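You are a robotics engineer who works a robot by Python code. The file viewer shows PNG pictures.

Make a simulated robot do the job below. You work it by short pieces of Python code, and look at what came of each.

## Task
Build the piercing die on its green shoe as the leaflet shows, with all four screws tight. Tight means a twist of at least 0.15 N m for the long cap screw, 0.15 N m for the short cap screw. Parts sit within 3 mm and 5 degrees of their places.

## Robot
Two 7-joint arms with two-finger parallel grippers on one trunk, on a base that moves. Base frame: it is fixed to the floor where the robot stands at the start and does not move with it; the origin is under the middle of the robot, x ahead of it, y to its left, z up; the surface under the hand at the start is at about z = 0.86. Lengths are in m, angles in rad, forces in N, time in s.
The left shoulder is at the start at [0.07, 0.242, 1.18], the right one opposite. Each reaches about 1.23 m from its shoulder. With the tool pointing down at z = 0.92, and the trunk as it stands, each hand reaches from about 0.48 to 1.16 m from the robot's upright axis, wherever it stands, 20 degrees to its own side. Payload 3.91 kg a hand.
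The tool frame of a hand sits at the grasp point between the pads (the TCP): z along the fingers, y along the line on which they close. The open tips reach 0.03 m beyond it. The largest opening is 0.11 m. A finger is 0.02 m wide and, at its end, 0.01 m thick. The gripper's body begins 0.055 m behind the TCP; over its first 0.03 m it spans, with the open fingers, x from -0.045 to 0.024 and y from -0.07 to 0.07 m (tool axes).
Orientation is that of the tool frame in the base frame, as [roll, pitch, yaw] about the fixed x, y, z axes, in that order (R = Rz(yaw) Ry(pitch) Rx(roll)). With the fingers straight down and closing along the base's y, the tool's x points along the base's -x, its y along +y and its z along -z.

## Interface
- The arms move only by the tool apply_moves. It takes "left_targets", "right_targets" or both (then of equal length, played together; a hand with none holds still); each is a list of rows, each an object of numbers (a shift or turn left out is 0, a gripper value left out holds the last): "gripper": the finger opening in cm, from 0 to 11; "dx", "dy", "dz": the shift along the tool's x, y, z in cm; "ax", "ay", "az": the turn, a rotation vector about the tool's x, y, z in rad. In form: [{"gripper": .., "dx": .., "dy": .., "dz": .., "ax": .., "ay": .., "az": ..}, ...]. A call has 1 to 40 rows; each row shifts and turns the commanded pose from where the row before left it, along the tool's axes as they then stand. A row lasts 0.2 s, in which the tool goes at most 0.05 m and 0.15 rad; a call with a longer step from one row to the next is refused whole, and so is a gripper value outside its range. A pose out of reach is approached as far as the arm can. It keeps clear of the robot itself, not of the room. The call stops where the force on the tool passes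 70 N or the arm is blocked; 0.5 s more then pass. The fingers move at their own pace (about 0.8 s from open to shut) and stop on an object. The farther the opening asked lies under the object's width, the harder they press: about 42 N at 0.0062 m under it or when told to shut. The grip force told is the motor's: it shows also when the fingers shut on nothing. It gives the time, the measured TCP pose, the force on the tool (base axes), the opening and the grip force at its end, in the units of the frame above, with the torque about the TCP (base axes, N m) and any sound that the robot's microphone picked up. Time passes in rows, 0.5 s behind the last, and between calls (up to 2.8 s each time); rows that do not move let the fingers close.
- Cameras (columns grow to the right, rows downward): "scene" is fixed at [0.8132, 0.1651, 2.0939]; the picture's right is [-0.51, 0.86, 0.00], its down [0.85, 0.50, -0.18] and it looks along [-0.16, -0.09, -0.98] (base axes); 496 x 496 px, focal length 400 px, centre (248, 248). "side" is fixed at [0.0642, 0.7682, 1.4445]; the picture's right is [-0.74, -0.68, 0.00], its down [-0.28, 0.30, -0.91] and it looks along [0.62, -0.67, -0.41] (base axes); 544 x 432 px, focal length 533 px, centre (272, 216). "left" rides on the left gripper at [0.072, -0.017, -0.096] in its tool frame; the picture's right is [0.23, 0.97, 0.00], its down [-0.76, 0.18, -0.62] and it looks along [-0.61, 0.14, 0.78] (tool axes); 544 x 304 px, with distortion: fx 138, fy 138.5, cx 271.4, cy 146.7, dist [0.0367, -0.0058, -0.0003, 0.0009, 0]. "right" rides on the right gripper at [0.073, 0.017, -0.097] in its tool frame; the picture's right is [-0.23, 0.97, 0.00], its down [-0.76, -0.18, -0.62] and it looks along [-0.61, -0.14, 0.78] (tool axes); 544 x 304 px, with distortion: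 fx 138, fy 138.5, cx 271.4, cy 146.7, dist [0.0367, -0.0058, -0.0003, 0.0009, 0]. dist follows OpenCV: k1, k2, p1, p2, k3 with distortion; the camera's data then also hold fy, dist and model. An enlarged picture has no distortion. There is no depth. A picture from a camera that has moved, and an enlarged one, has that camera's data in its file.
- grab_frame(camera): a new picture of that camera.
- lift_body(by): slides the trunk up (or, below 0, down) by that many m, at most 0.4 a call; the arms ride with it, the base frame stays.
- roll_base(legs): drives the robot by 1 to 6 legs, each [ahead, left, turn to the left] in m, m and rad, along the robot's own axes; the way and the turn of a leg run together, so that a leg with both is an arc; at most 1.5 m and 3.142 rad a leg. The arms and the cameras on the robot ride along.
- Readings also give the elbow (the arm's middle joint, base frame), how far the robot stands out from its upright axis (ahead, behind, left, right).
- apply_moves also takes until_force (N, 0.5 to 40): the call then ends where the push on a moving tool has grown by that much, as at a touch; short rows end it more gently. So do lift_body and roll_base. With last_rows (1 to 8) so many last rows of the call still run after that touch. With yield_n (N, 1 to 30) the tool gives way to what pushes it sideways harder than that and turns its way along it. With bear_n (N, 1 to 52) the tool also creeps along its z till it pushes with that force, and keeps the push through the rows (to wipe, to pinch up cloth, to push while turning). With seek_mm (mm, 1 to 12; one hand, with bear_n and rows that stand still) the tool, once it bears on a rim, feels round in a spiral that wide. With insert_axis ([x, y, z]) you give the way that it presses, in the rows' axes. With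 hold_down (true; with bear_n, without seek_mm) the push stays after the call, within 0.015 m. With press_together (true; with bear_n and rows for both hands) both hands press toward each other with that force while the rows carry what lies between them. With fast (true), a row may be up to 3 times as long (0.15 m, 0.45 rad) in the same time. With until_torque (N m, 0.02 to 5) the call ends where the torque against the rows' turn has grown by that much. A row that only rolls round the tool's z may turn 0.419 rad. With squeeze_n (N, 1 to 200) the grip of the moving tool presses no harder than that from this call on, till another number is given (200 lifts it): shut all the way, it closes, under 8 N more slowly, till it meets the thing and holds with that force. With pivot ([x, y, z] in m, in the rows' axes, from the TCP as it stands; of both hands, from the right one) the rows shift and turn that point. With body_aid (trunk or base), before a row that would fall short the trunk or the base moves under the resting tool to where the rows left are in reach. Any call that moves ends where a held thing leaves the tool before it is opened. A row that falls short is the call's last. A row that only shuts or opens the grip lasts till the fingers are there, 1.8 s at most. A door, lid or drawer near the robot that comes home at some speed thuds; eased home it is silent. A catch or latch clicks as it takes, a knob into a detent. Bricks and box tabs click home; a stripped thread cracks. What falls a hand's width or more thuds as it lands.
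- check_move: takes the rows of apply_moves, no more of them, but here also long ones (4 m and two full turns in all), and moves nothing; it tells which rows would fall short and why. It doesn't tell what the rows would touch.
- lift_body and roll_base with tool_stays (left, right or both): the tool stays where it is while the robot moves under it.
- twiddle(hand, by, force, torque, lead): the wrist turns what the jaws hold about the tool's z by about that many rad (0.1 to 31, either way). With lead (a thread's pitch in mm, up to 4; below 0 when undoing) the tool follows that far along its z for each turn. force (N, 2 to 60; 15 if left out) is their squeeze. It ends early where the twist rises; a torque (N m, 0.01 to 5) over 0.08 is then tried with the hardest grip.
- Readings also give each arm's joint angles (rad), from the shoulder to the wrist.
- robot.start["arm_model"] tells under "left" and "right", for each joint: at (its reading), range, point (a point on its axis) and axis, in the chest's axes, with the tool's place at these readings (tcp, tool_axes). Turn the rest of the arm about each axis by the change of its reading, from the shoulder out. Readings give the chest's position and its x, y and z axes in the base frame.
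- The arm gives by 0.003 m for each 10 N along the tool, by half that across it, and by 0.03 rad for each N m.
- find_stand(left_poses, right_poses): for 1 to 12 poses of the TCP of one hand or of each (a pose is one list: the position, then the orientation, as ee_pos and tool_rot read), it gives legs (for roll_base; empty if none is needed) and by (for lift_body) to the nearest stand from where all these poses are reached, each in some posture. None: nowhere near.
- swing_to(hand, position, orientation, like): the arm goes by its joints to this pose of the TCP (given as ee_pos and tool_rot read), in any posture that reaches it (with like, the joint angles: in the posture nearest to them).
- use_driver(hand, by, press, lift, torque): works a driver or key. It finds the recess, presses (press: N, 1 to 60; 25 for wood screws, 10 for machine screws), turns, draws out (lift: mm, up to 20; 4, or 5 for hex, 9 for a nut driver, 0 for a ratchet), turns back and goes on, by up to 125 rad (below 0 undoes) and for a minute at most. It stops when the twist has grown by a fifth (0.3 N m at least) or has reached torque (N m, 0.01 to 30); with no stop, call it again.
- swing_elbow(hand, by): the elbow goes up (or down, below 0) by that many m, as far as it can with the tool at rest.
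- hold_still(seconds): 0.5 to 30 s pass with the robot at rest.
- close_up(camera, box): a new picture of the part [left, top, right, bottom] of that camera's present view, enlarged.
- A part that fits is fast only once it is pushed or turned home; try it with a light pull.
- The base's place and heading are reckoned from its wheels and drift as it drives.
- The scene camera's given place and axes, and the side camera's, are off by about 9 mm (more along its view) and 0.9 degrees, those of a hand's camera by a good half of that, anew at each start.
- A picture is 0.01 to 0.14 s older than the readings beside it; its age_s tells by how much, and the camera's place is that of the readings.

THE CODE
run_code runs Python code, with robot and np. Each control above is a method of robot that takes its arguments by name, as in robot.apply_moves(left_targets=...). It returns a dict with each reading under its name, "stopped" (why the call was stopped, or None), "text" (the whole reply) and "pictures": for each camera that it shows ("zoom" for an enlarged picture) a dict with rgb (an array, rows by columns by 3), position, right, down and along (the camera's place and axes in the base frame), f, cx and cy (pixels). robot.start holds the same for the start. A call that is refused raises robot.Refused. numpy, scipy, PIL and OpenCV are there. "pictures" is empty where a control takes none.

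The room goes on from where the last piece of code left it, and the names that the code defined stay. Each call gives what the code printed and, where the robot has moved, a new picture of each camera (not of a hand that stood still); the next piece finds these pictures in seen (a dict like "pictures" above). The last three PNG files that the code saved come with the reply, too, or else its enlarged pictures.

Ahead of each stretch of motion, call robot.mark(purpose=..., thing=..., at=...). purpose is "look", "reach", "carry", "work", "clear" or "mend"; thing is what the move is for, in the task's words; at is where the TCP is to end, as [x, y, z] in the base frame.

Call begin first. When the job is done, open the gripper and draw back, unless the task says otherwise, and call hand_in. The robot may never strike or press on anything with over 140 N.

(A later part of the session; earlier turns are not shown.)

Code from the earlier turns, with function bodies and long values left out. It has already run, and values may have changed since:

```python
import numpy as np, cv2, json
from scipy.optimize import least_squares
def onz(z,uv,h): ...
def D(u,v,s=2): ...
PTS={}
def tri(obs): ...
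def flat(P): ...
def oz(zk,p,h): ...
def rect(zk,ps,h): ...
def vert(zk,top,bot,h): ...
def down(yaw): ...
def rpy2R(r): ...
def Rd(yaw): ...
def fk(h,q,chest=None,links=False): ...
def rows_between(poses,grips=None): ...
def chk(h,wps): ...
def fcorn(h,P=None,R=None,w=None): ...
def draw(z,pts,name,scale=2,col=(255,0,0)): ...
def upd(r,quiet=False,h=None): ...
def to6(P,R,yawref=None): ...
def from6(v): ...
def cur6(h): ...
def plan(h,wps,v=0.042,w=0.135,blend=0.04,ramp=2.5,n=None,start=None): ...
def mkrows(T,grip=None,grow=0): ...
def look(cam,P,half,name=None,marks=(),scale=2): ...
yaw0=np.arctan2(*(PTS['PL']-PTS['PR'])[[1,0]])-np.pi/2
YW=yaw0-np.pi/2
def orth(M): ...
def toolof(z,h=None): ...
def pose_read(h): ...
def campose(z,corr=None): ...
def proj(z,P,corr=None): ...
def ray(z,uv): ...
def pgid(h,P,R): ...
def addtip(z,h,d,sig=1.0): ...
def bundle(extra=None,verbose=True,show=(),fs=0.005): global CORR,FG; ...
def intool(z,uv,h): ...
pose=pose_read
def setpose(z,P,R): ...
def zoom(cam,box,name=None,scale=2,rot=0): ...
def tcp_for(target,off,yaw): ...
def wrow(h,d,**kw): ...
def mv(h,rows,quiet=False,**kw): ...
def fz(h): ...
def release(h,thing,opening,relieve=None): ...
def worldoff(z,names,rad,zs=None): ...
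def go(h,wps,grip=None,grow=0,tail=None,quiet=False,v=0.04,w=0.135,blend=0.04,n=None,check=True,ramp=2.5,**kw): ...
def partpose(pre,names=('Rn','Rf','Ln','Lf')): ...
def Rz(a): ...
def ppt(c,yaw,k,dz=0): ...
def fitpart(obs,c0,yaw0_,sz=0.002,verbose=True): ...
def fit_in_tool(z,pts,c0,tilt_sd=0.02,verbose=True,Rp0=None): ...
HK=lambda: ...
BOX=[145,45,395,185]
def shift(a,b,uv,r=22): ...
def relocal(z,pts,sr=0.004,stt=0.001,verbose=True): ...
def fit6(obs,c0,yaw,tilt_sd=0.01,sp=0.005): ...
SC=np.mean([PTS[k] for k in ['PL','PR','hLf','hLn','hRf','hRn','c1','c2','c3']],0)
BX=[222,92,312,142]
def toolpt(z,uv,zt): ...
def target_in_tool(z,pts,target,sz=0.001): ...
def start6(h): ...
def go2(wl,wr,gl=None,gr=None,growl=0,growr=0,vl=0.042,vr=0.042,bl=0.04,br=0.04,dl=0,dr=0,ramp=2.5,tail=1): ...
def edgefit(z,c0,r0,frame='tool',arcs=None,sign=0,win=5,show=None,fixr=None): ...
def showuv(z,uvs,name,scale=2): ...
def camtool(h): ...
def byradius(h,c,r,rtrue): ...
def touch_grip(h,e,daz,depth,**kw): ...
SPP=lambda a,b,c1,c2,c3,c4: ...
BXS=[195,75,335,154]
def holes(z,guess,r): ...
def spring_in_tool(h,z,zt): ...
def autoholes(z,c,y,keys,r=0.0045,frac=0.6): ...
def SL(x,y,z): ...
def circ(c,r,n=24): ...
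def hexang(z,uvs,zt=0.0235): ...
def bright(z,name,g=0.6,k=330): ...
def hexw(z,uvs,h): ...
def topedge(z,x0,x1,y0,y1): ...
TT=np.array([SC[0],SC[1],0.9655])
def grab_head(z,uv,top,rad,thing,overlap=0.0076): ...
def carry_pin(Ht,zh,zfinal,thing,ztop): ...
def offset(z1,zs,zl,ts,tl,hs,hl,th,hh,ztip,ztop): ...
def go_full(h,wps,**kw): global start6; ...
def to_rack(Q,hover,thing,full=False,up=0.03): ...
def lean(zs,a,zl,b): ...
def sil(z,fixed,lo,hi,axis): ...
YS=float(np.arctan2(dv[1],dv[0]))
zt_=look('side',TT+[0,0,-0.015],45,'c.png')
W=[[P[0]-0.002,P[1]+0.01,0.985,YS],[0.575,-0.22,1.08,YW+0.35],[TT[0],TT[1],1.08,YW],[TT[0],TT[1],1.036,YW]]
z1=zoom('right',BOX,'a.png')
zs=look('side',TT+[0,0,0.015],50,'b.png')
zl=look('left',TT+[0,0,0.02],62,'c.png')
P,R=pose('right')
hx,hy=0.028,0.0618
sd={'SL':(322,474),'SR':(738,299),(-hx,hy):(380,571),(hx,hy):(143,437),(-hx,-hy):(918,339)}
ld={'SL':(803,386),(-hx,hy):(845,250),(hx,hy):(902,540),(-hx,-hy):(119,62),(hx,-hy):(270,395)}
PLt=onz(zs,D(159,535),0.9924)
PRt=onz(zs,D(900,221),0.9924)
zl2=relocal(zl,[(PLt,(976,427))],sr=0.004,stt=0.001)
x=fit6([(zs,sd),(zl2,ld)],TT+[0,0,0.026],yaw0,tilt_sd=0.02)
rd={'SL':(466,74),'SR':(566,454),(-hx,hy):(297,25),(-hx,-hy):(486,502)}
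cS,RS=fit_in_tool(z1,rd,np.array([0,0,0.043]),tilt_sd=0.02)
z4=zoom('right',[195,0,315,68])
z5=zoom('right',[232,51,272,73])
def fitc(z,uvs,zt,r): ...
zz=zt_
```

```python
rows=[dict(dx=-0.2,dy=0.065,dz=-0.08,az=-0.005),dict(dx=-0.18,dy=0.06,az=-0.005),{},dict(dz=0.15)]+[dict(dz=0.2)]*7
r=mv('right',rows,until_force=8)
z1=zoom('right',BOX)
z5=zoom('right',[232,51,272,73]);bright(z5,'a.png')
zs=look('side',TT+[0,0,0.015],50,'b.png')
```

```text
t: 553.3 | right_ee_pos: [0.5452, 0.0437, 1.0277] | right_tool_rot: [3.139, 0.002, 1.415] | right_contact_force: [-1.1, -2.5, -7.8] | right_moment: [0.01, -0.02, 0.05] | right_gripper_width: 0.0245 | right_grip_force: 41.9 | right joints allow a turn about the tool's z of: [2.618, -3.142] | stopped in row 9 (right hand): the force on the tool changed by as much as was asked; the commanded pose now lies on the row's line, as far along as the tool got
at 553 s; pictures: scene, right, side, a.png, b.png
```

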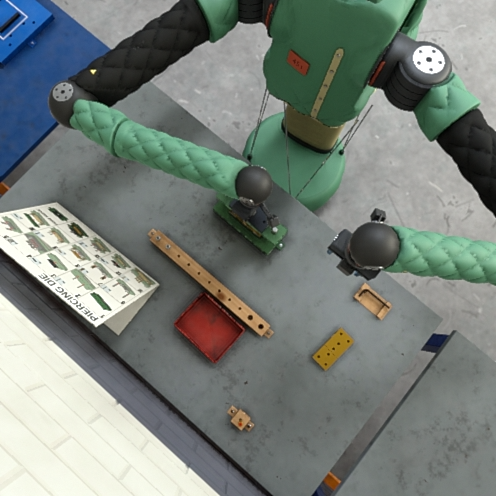

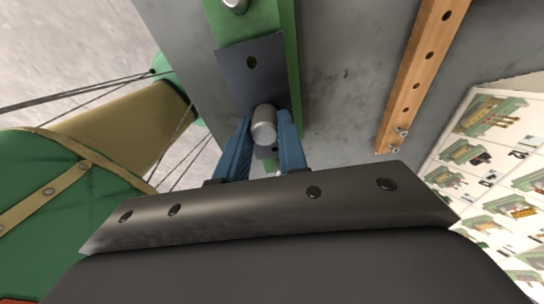

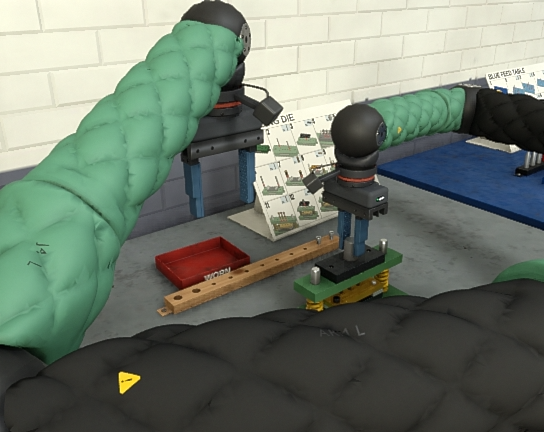

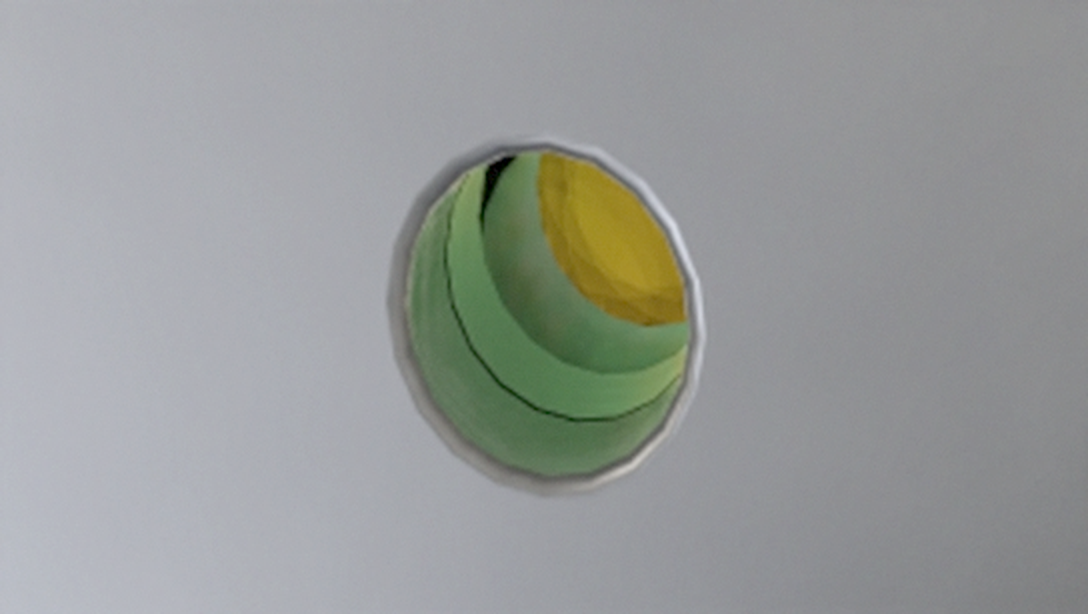

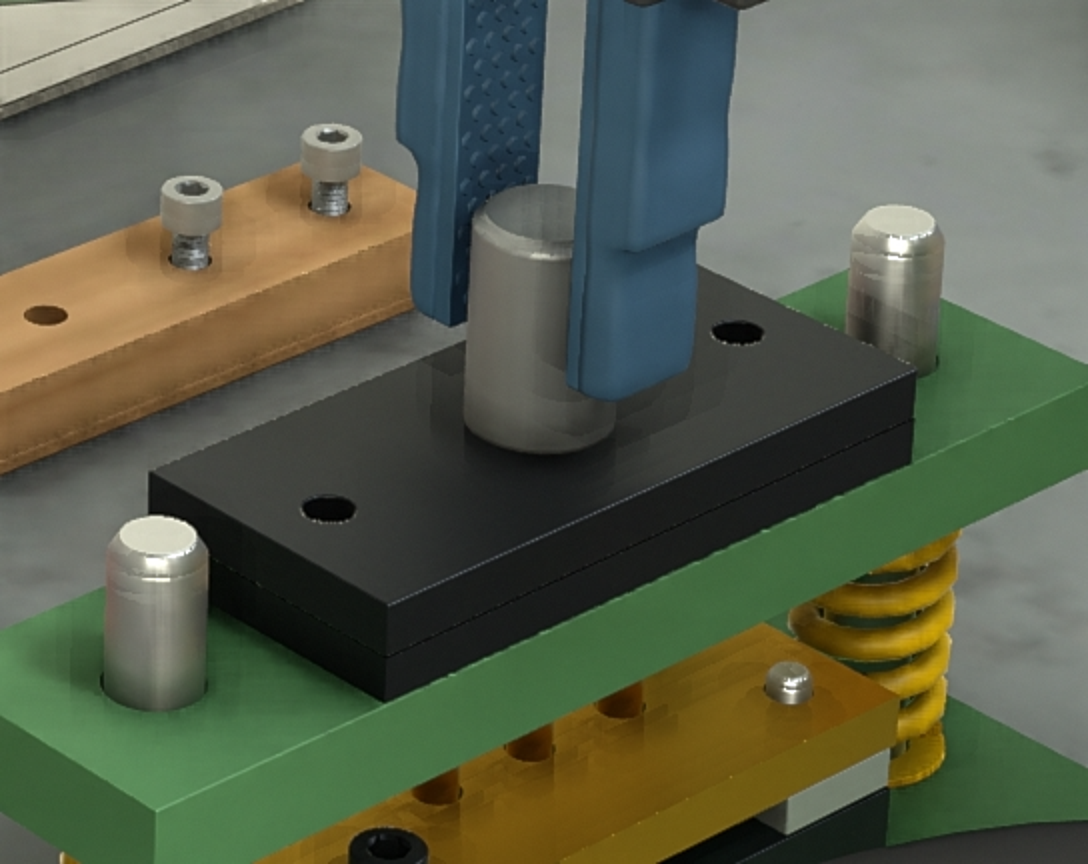

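```python
print('shoe hole top',fitc(z5,[(516,158),(497,183),(484,215)],0.0458+0.018,0.0044))
print('shoe hole bottom',fitc(z5,[(541,155),(539,200),(552,250),(585,295),(625,320),(660,326),(683,321)],0.0458+0.036,0.0044))
print('plate bottom',fitc(z5,[(487,170),(481,215),(487,265),(507,310),(540,345),(572,364),(615,375)],0.0458+0.018,0.0044))
ST_=np.array([SC[0],SC[1],0.9835])
hs_=holes(zs,[(329,508),(737,332)],[13,13]);print(hs_)
print('side',[np.round(Rz(yaw0).T@(onz(zs,D(*u),0.9835)-ppt(ST_,yaw0,k))*1000,2) for k,u in zip(('SL','SR'),hs_)])
zq=look('side',TT+[0,0,0.009],40);bright(zq,'a.png',0.6)
```

```text
shoe hole top (array([47.88, -0.19]), array([-0.  ,  0.01, -0.  ]))
shoe hole bottom (array([48.06, -0.1 ]), array([-0.05, -0.02,  0.03,  0.02,  0.03,  0.  , -0.08]))
plate bottom (array([49.15,  0.33]), array([-0.03, -0.02,  0.03,  0.05, -0.01, -0.04, -0.01]))
[array([329.6908, 508.7904]), array([738.3992, 332.488 ])]
side [array([0.41, 1.1 , 0.  ]), array([1.1 , 1.16, 0.  ])]
at 553 s; pictures: a.png
```

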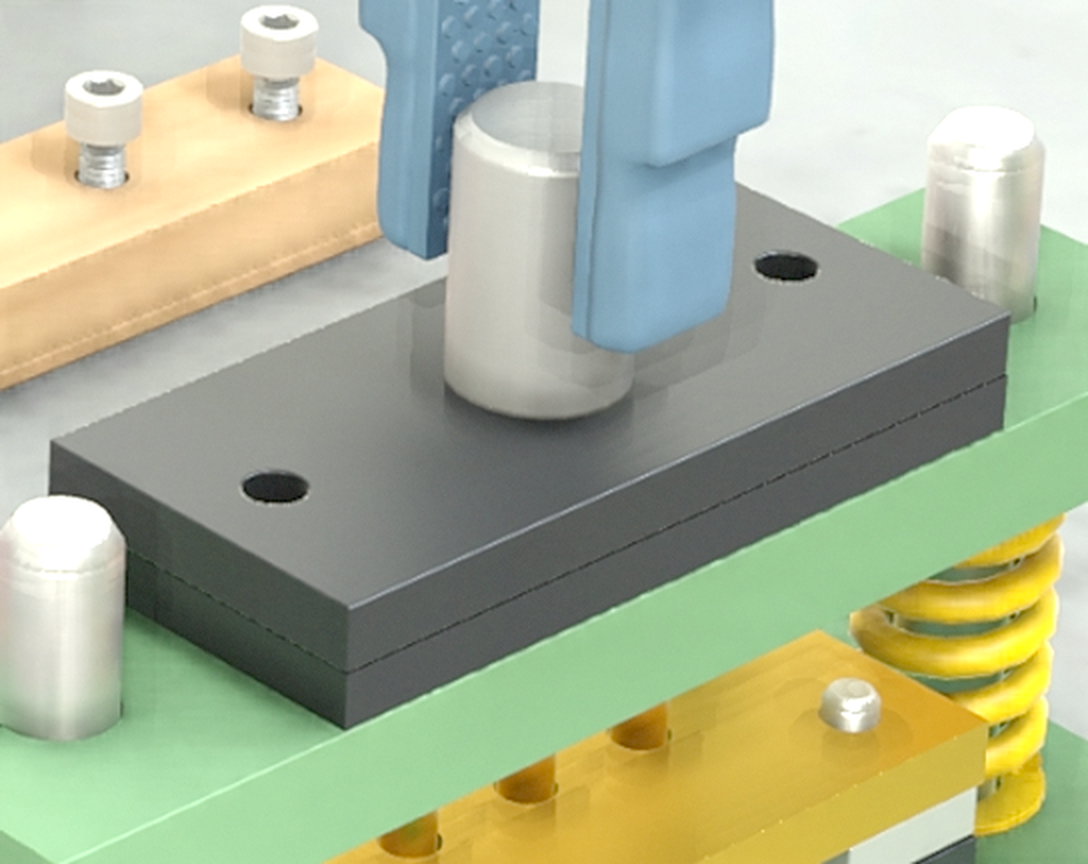

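```python
r=mv('right',[dict(dx=-0.13,dy=-0.06,az=0.002),{},dict(dz=0.12),dict(dz=0.12),{}])
z5=zoom('right',[232,51,272,73]);bright(z5,'a.png')
zs=look('side',TT+[0,0,0.015],50,'b.png')
hs_=holes(zs,[(334,508),(743,332)],[13,13]);print(hs_)
print('side',[np.round(Rz(yaw0).T@(onz(zs,D(*u),0.9835)-ppt(ST_,yaw0,k))*1000,2) for k,u in zip(('SL','SR'),hs_)])
```

```text
t: 554.4 | right_ee_pos: [0.5436, 0.0426, 1.0275] | right_tool_rot: [3.139, 0.0, 1.413] | right_contact_force: [0.5, 0.7, -7.9] | right_moment: [0.19, 0.02, -0.03] | right_gripper_width: 0.0245 | right_grip_force: 42.2 | right joints allow a turn about the tool's z of: [2.618, -3.142]
[array([336.6592, 511.6136]), array([745.5603, 336.1176])]
side [array([-0.96,  0.87,  0.  ]), array([-0.57,  1.2 ,  0.  ])]
at 554 s; pictures: scene, side, a.png, b.png
```

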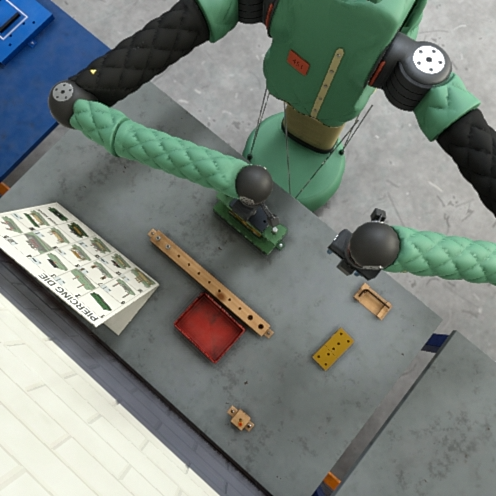

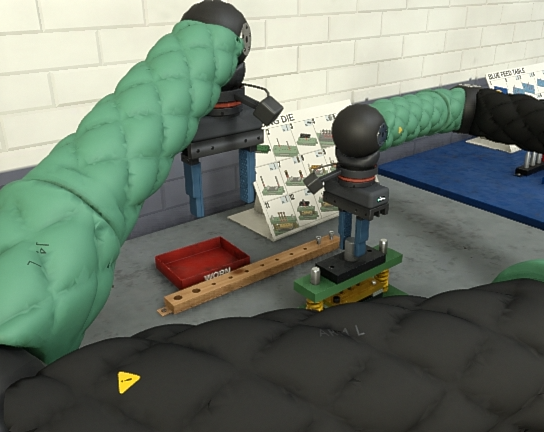

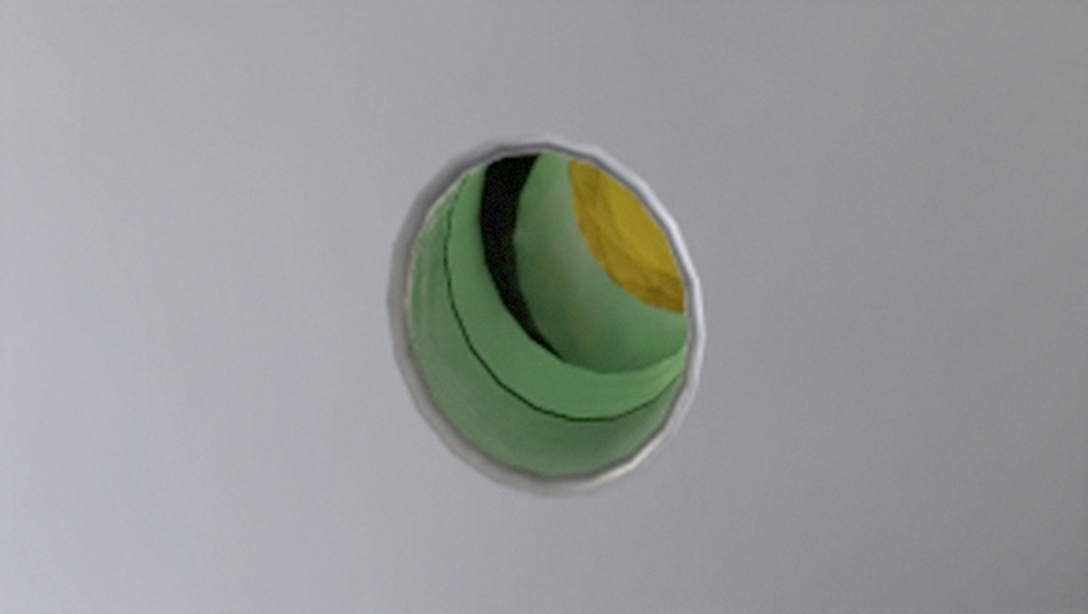

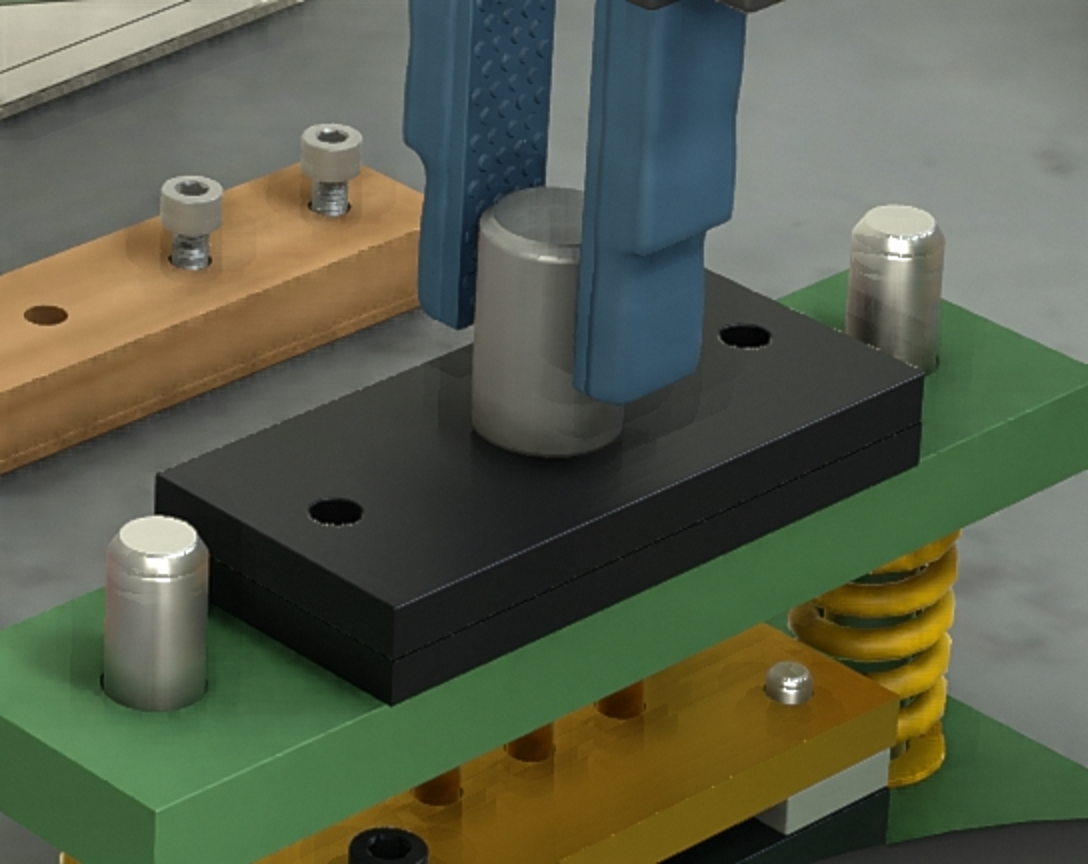

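```python
print('shoe hole top',fitc(z5,[(541,156),(524,185),(514,235),(520,285),(535,325),(560,356)],0.0458+0.018,0.0044))
print('shoe hole bottom',fitc(z5,[(570,162),(574,205),(592,250),(620,285),(650,305),(683,313)],0.0458+0.036,0.0044))
print('plate bottom',fitc(z5,[(487,170),(481,215),(487,265),(507,310),(540,345),(572,364),(615,375)],0.0458+0.018,0.0044))
zq=look('side',ppt(TT,yaw0,(-0.028,0.062)),9);bright(zq,'a.png',0.6)
zq2=look('side',ppt(TT,yaw0,(-0.028,-0.062)),9);bright(zq2,'b.png',0.6)
zl=look('left',ppt(TT,yaw0,(0,0.062)),26);bright(zl,'c.png',0.6)
```

```text
shoe hole top (array([48.14,  1.23]), array([-0.05,  0.01,  0.03,  0.01,  0.03, -0.05]))
shoe hole bottom (array([48.17,  1.23]), array([ 0.  , -0.  , -0.01,  0.01,  0.02, -0.02]))
plate bottom (array([49.15,  0.33]), array([-0.03, -0.02,  0.03,  0.05, -0.01, -0.04, -0.01]))
at 554 s; pictures: a.png, b.png, c.png
```

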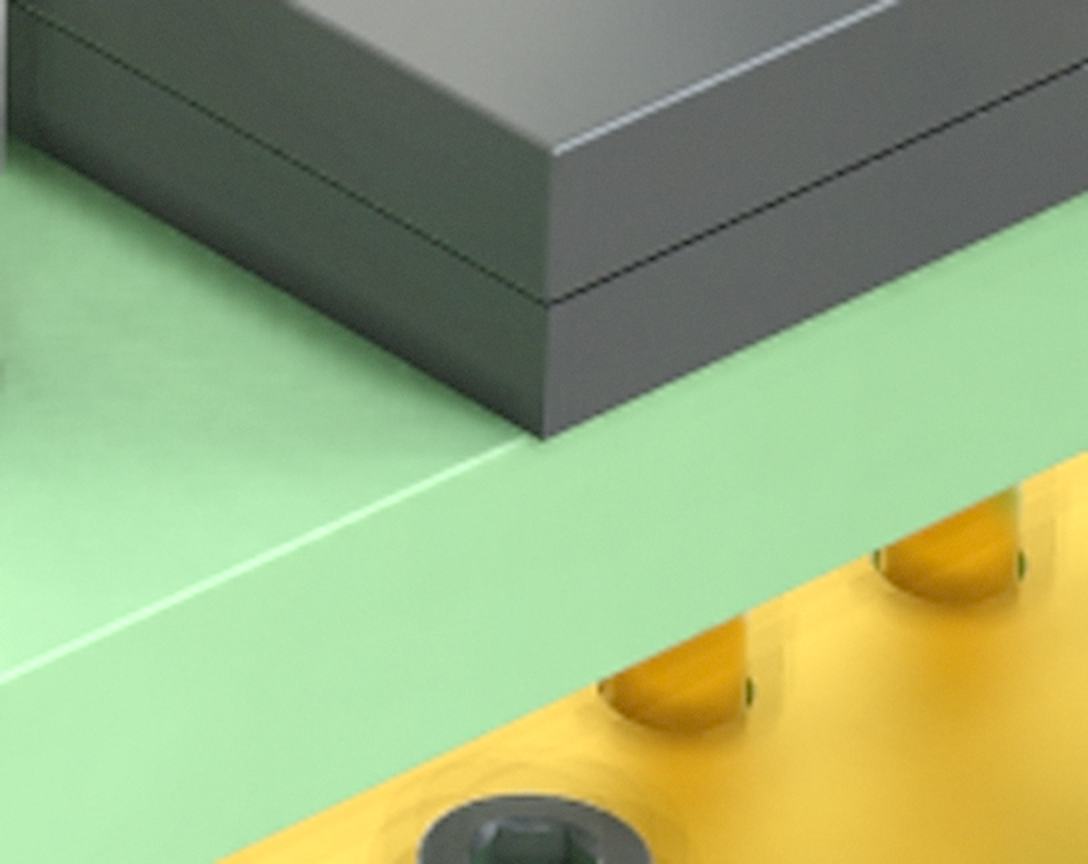

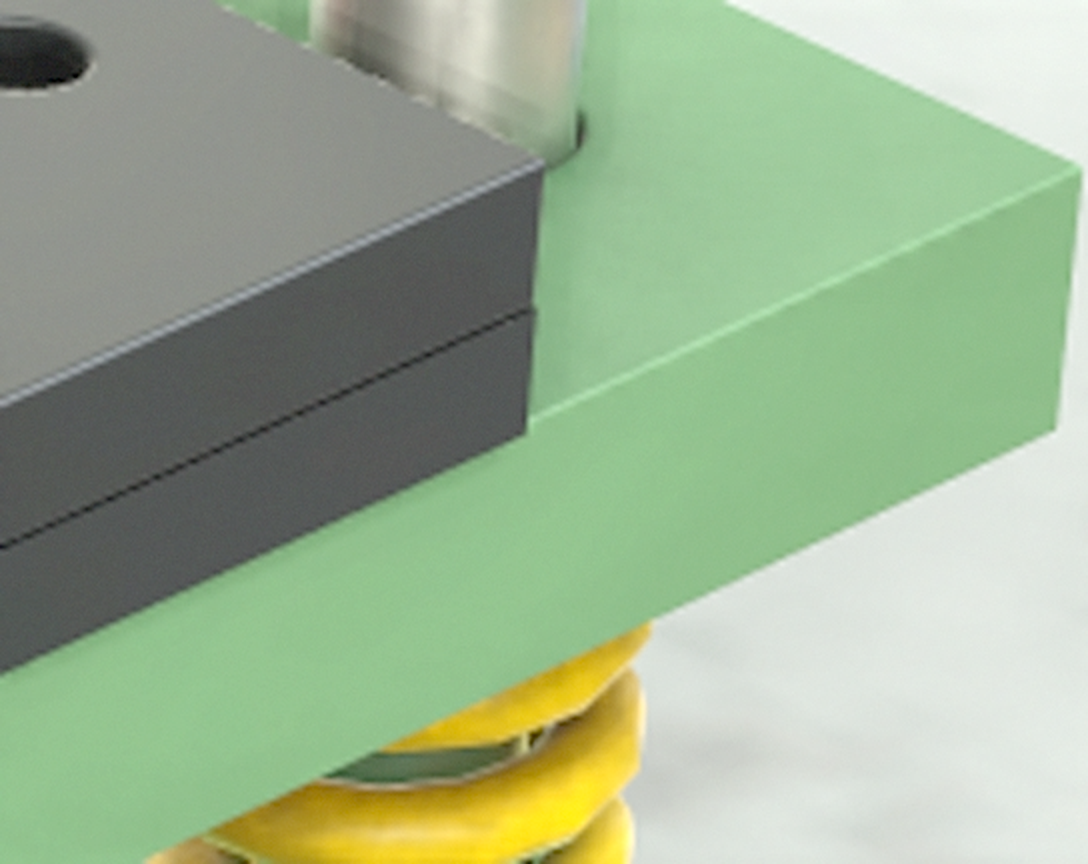

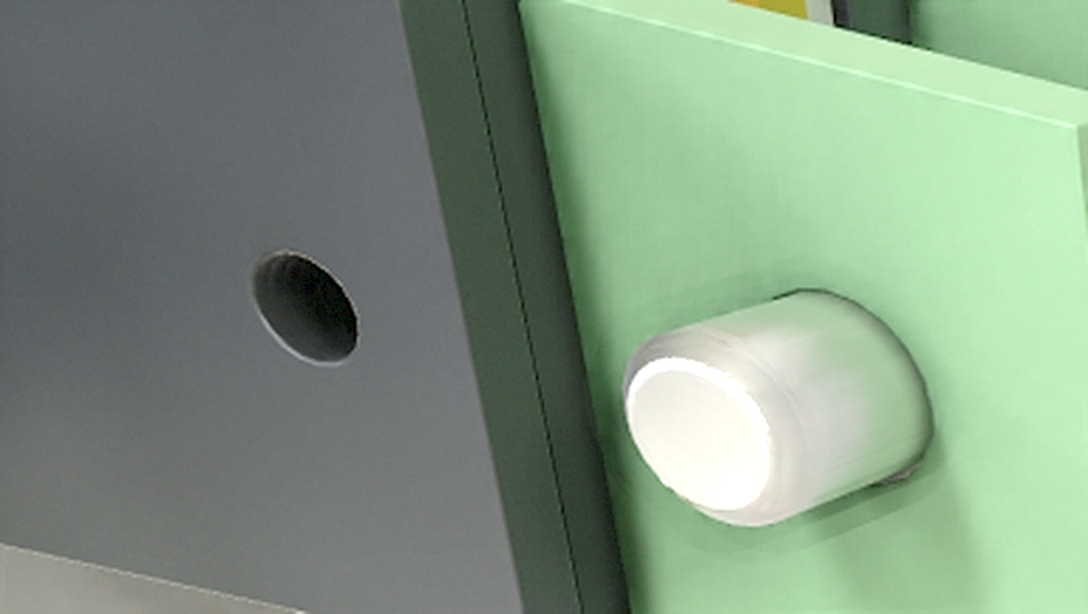

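```python
r=mv('right',[dict(dx=-0.11,dy=0.09),{},dict(dz=0.12),dict(dz=0.1),{}])
z5=zoom('right',[232,51,272,73]);bright(z5,'a.png')
zs=look('side',TT+[0,0,0.015],50,'b.png')
hs_=holes(zs,[(336,508),(745,333)],[13,13]);print(hs_)
print('side',[np.round(Rz(yaw0).T@(onz(zs,D(*u),0.9835)-ppt(ST_,yaw0,k))*1000,2) for k,u in zip(('SL','SR'),hs_)])
```

```text
t: 555.6 | right_ee_pos: [0.5423, 0.0421, 1.0282] | right_tool_rot: [3.139, 0.002, 1.415] | right_contact_force: [-0.5, 0.6, -0.4] | right_moment: [0.49, -0.15, 0.03] | right_gripper_width: 0.0245 | right_grip_force: 41.9 | right joints allow a turn about the tool's z of: [2.618, -3.142]
[array([340.7808, 507.0532]), array([749.0412, 332.0482])]
side [array([-0.29, -0.67,  0.  ]), array([ 0.08, -0.36,  0.  ])]
at 556 s; pictures: scene, side, a.png, b.png
```

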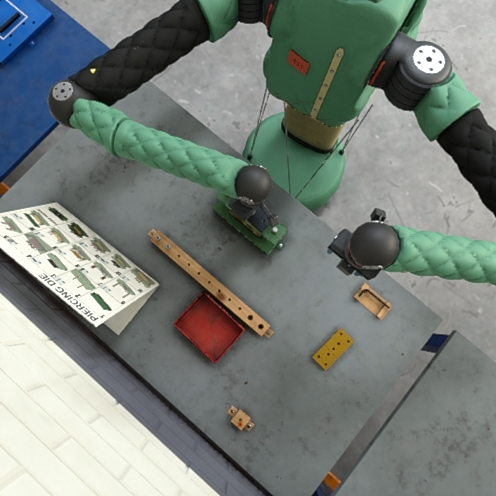

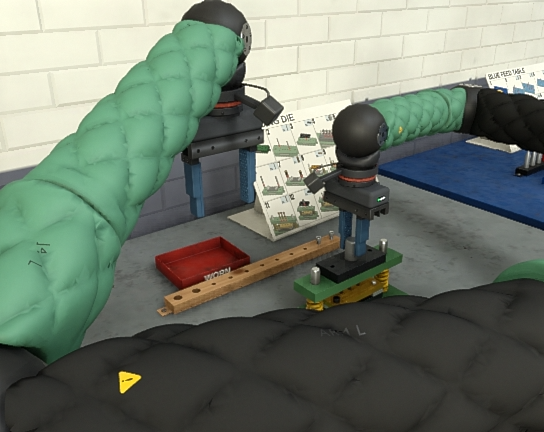

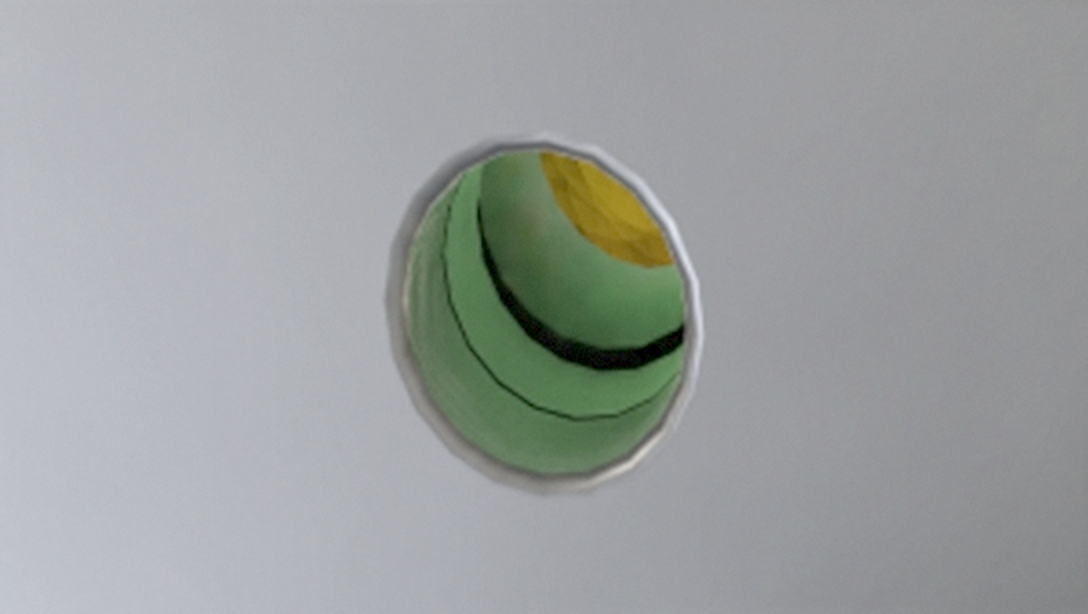

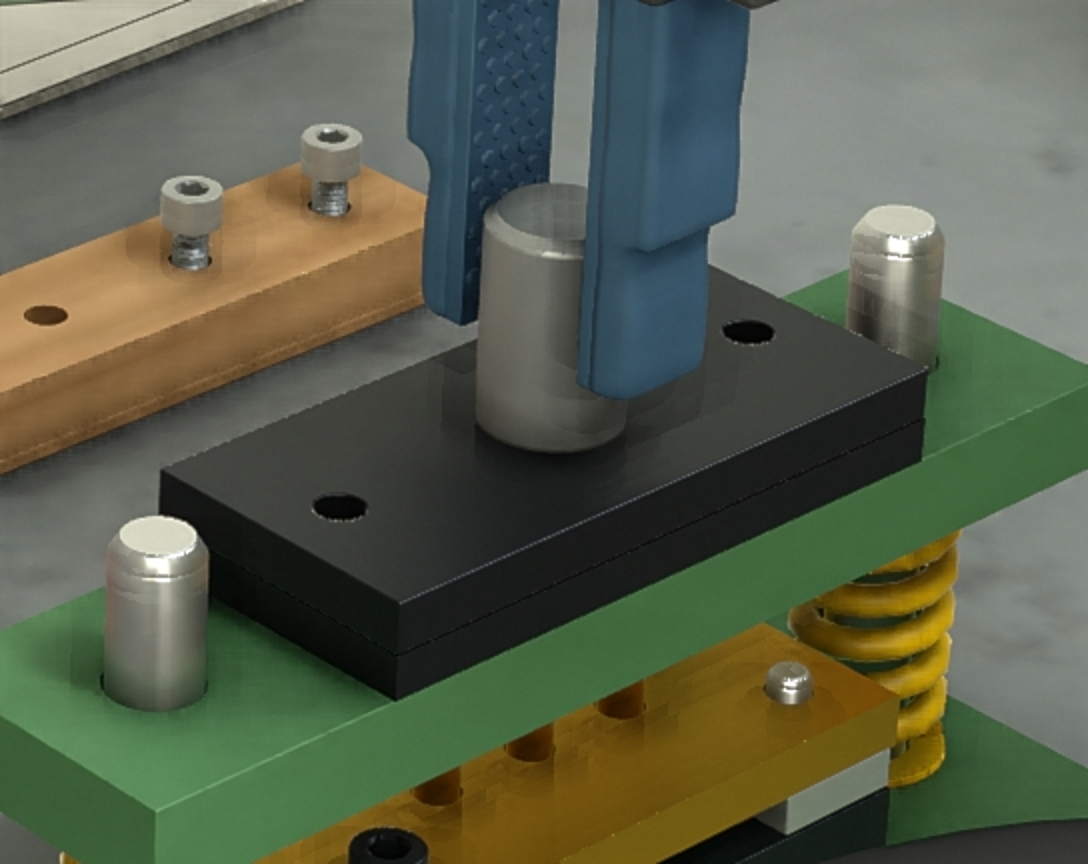

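```python
release('right','black shank plate',3.8,relieve=0)
S2=PTS['ss2'].copy();S2[2]=0.8955
robot.mark(purpose='reach',thing='short cap screw',at=[float(S2[0]),float(S2[1]),0.9185])
P,R=pose('right')
r=go('right',[[P[0],P[1],1.085,YW],[S2[0]-0.05,S2[1]+0.04,1.04,YW],[S2[0],S2[1],0.975,YW],[S2[0],S2[1],0.935,YW]],grip=2.8,grow=5,v=0.035,blend=[0.022,0.05,0.025],tail=[{}])
z1=zoom('right',BXS,'a.png')
zs=look('side',TT+[0,0,0.015],50,'b.png')
hs_=holes(zs,[(340,507),(749,332)],[13,13])
print('side',[np.round(Rz(yaw0).T@(onz(zs,D(*u),0.9835)-ppt(ST_,yaw0,k))*1000,2) for k,u in zip(('SL','SR'),hs_)])
zs2=look('side',S2,30,'c.png',marks=list(fcorn('right').values())+[S2])
```

```text
t: 559.8 | right_ee_pos: [0.7471, -0.1269, 0.934] | right_tool_rot: [3.137, 0.004, 1.406] | right_contact_force: [0.2, -0.1, -0.1] | right_moment: [-0.01, 0.0, 0.0] | right_gripper_width: 0.0283 | right_grip_force: 0.1 | right joints allow a turn about the tool's z of: [3.316, -2.618]
  rows 14 err [-0.3 -0.3 -1.   4.   4.6 -4. ]
side [array([-0.37, -0.52,  0.  ]), array([ 0.04, -0.34,  0.  ])]
at 560 s; pictures: scene, right, side, a.png, b.png, c.png
```

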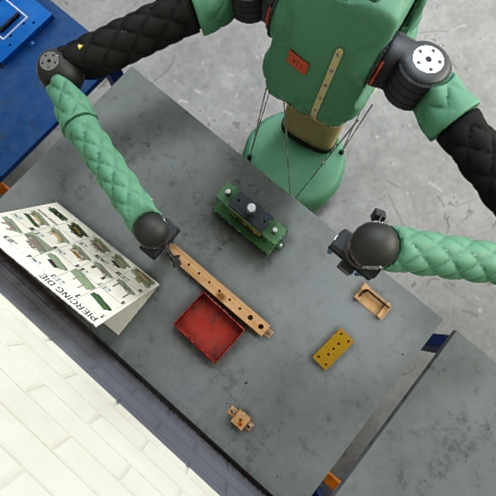

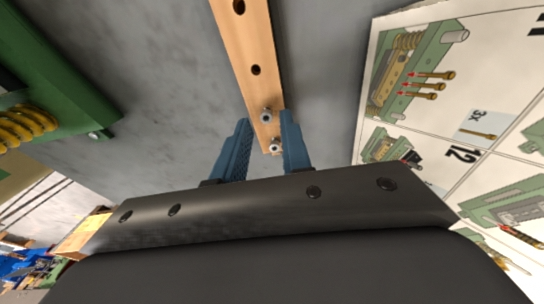

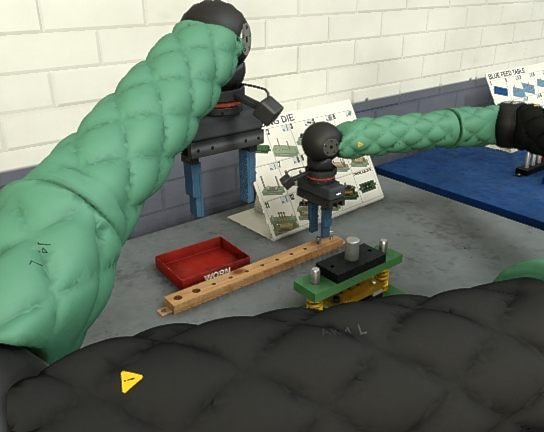

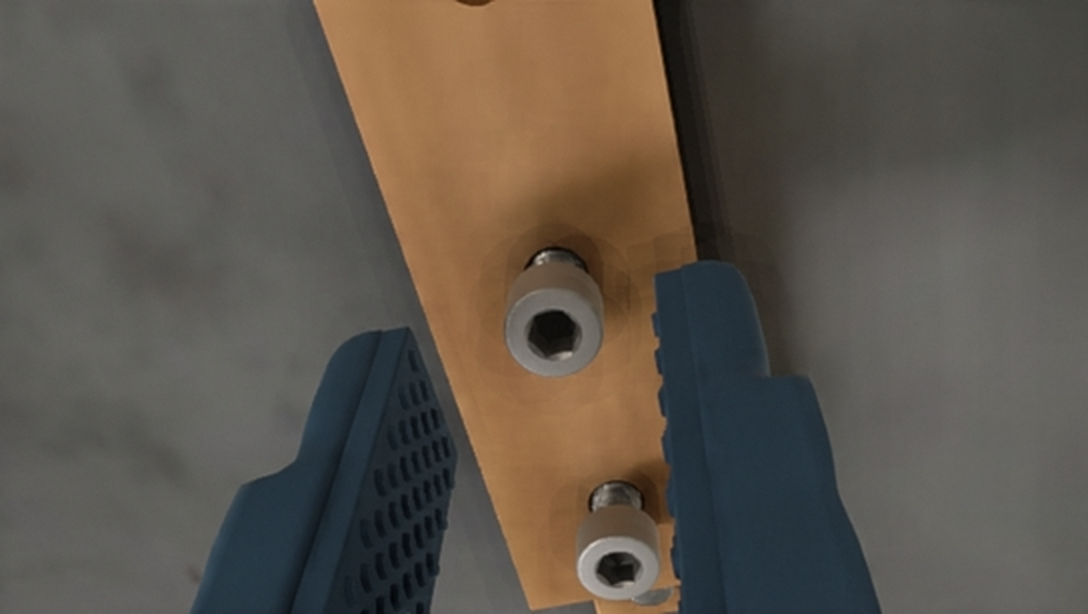

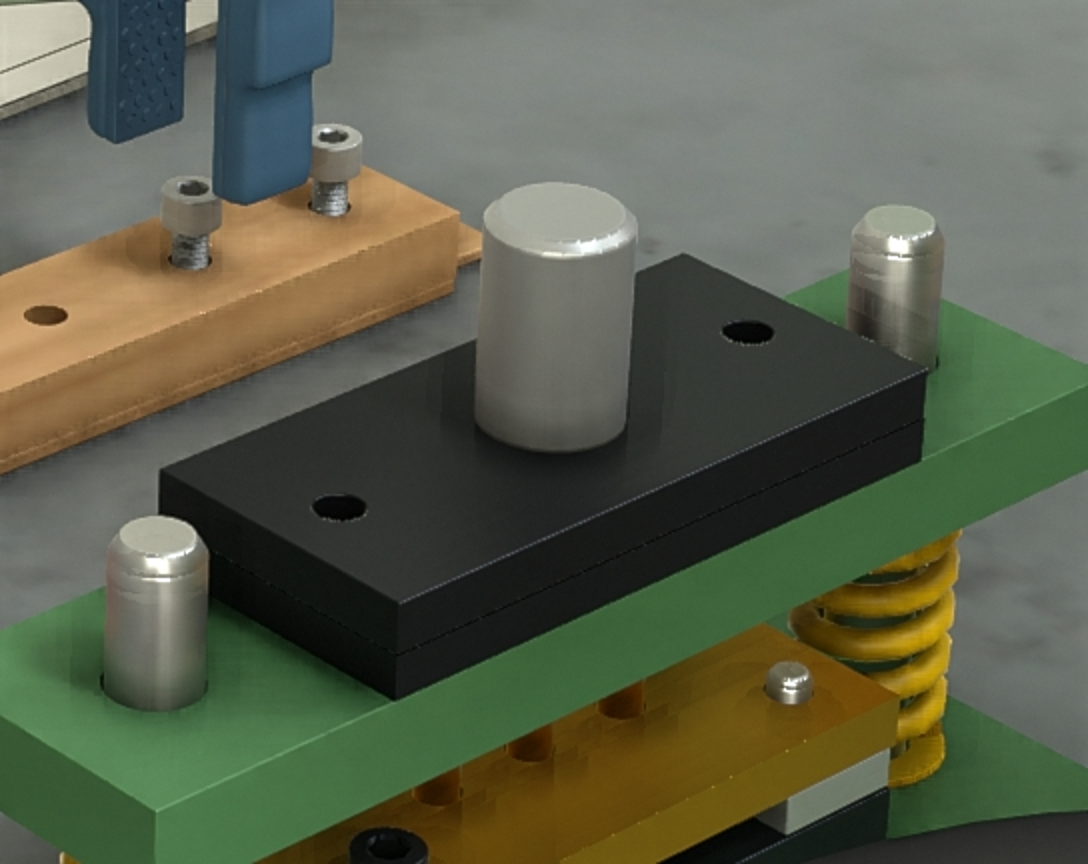

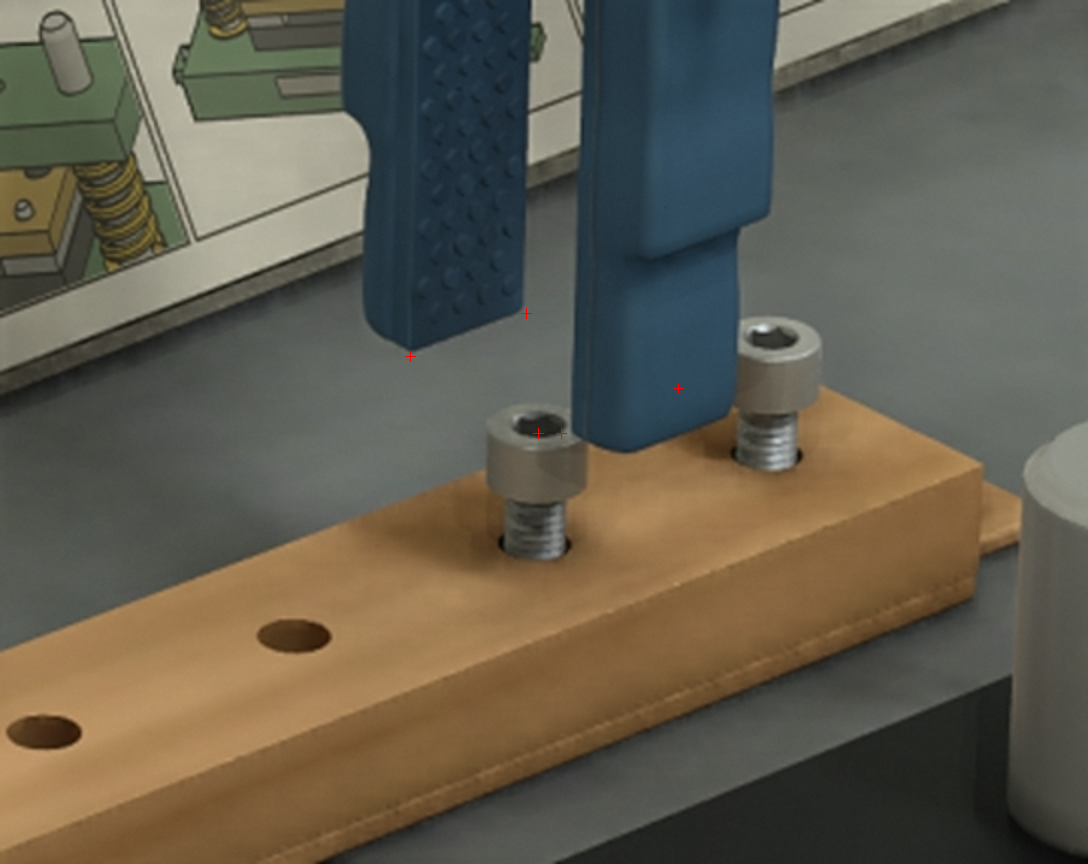

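```python
P,R=pose('right')
r=grab_head(z1,(554,333),P[2]-0.0388,0.0065,'short cap screw',overlap=0.0076)
zg=zoom('right',BX)
HSL=ppt(ST_,yaw0,'SL');HSR=ppt(ST_,yaw0,'SR')
def carry_short(Ht):
    P,R=pose('right')
    robot.mark(purpose='carry',thing='short cap screw',at=[float(Ht[0]),float(Ht[1]),1.018])
    A=Ht+Rz(yaw0)@np.array([0.05,0,0])
    r=go('right',[[P[0],P[1],P[2]+0.07,YW],[A[0],A[1],1.066,YW],[Ht[0],Ht[1],1.062,YW],[Ht[0],Ht[1],1.0455,YW]],v=0.032,blend=[0.045,0.04,0.012],ramp=3,tail=[{}])
    z1=zoom('right',BX,'a.png')
    zs=look('side',Ht+[0,0,0.012],22,'b.png',marks=[Ht])
    zl=look('left',Ht+[0,0,0.008],22,'c.png',marks=[Ht])
    return z1,zs,zl
z1,zs,zl=carry_short(HSL)
```

```text
head [ 0.42  0.15 38.8 ] 6.16 0.07
t: 561.2 | right_ee_pos: [0.7474, -0.127, 0.918] | right_tool_rot: [3.14, 0.007, 1.405] | right_contact_force: [-0.6, 0.2, 0.7] | right_moment: [0.0, 0.01, 0.03] | right_gripper_width: 0.0122 | right_grip_force: 42.0 | right joints allow a turn about the tool's z of: [3.316, -2.618]
t: 564.8 | right_ee_pos: [0.5507, 0.0916, 1.0459] | right_tool_rot: [3.137, -0.004, 1.404] | right_contact_force: [-0.7, 0.8, -0.3] | right_moment: [0.04, -0.01, 0.04] | right_gripper_width: 0.0122 | right_grip_force: 41.9 | right joints allow a turn about the tool's z of: [2.618, -3.316]
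  rows 16 err [-1.2  0.9  0.4  2.   4.6  4. ]
at 565 s; pictures: scene, right, side, a.png, b.png, c.png
```

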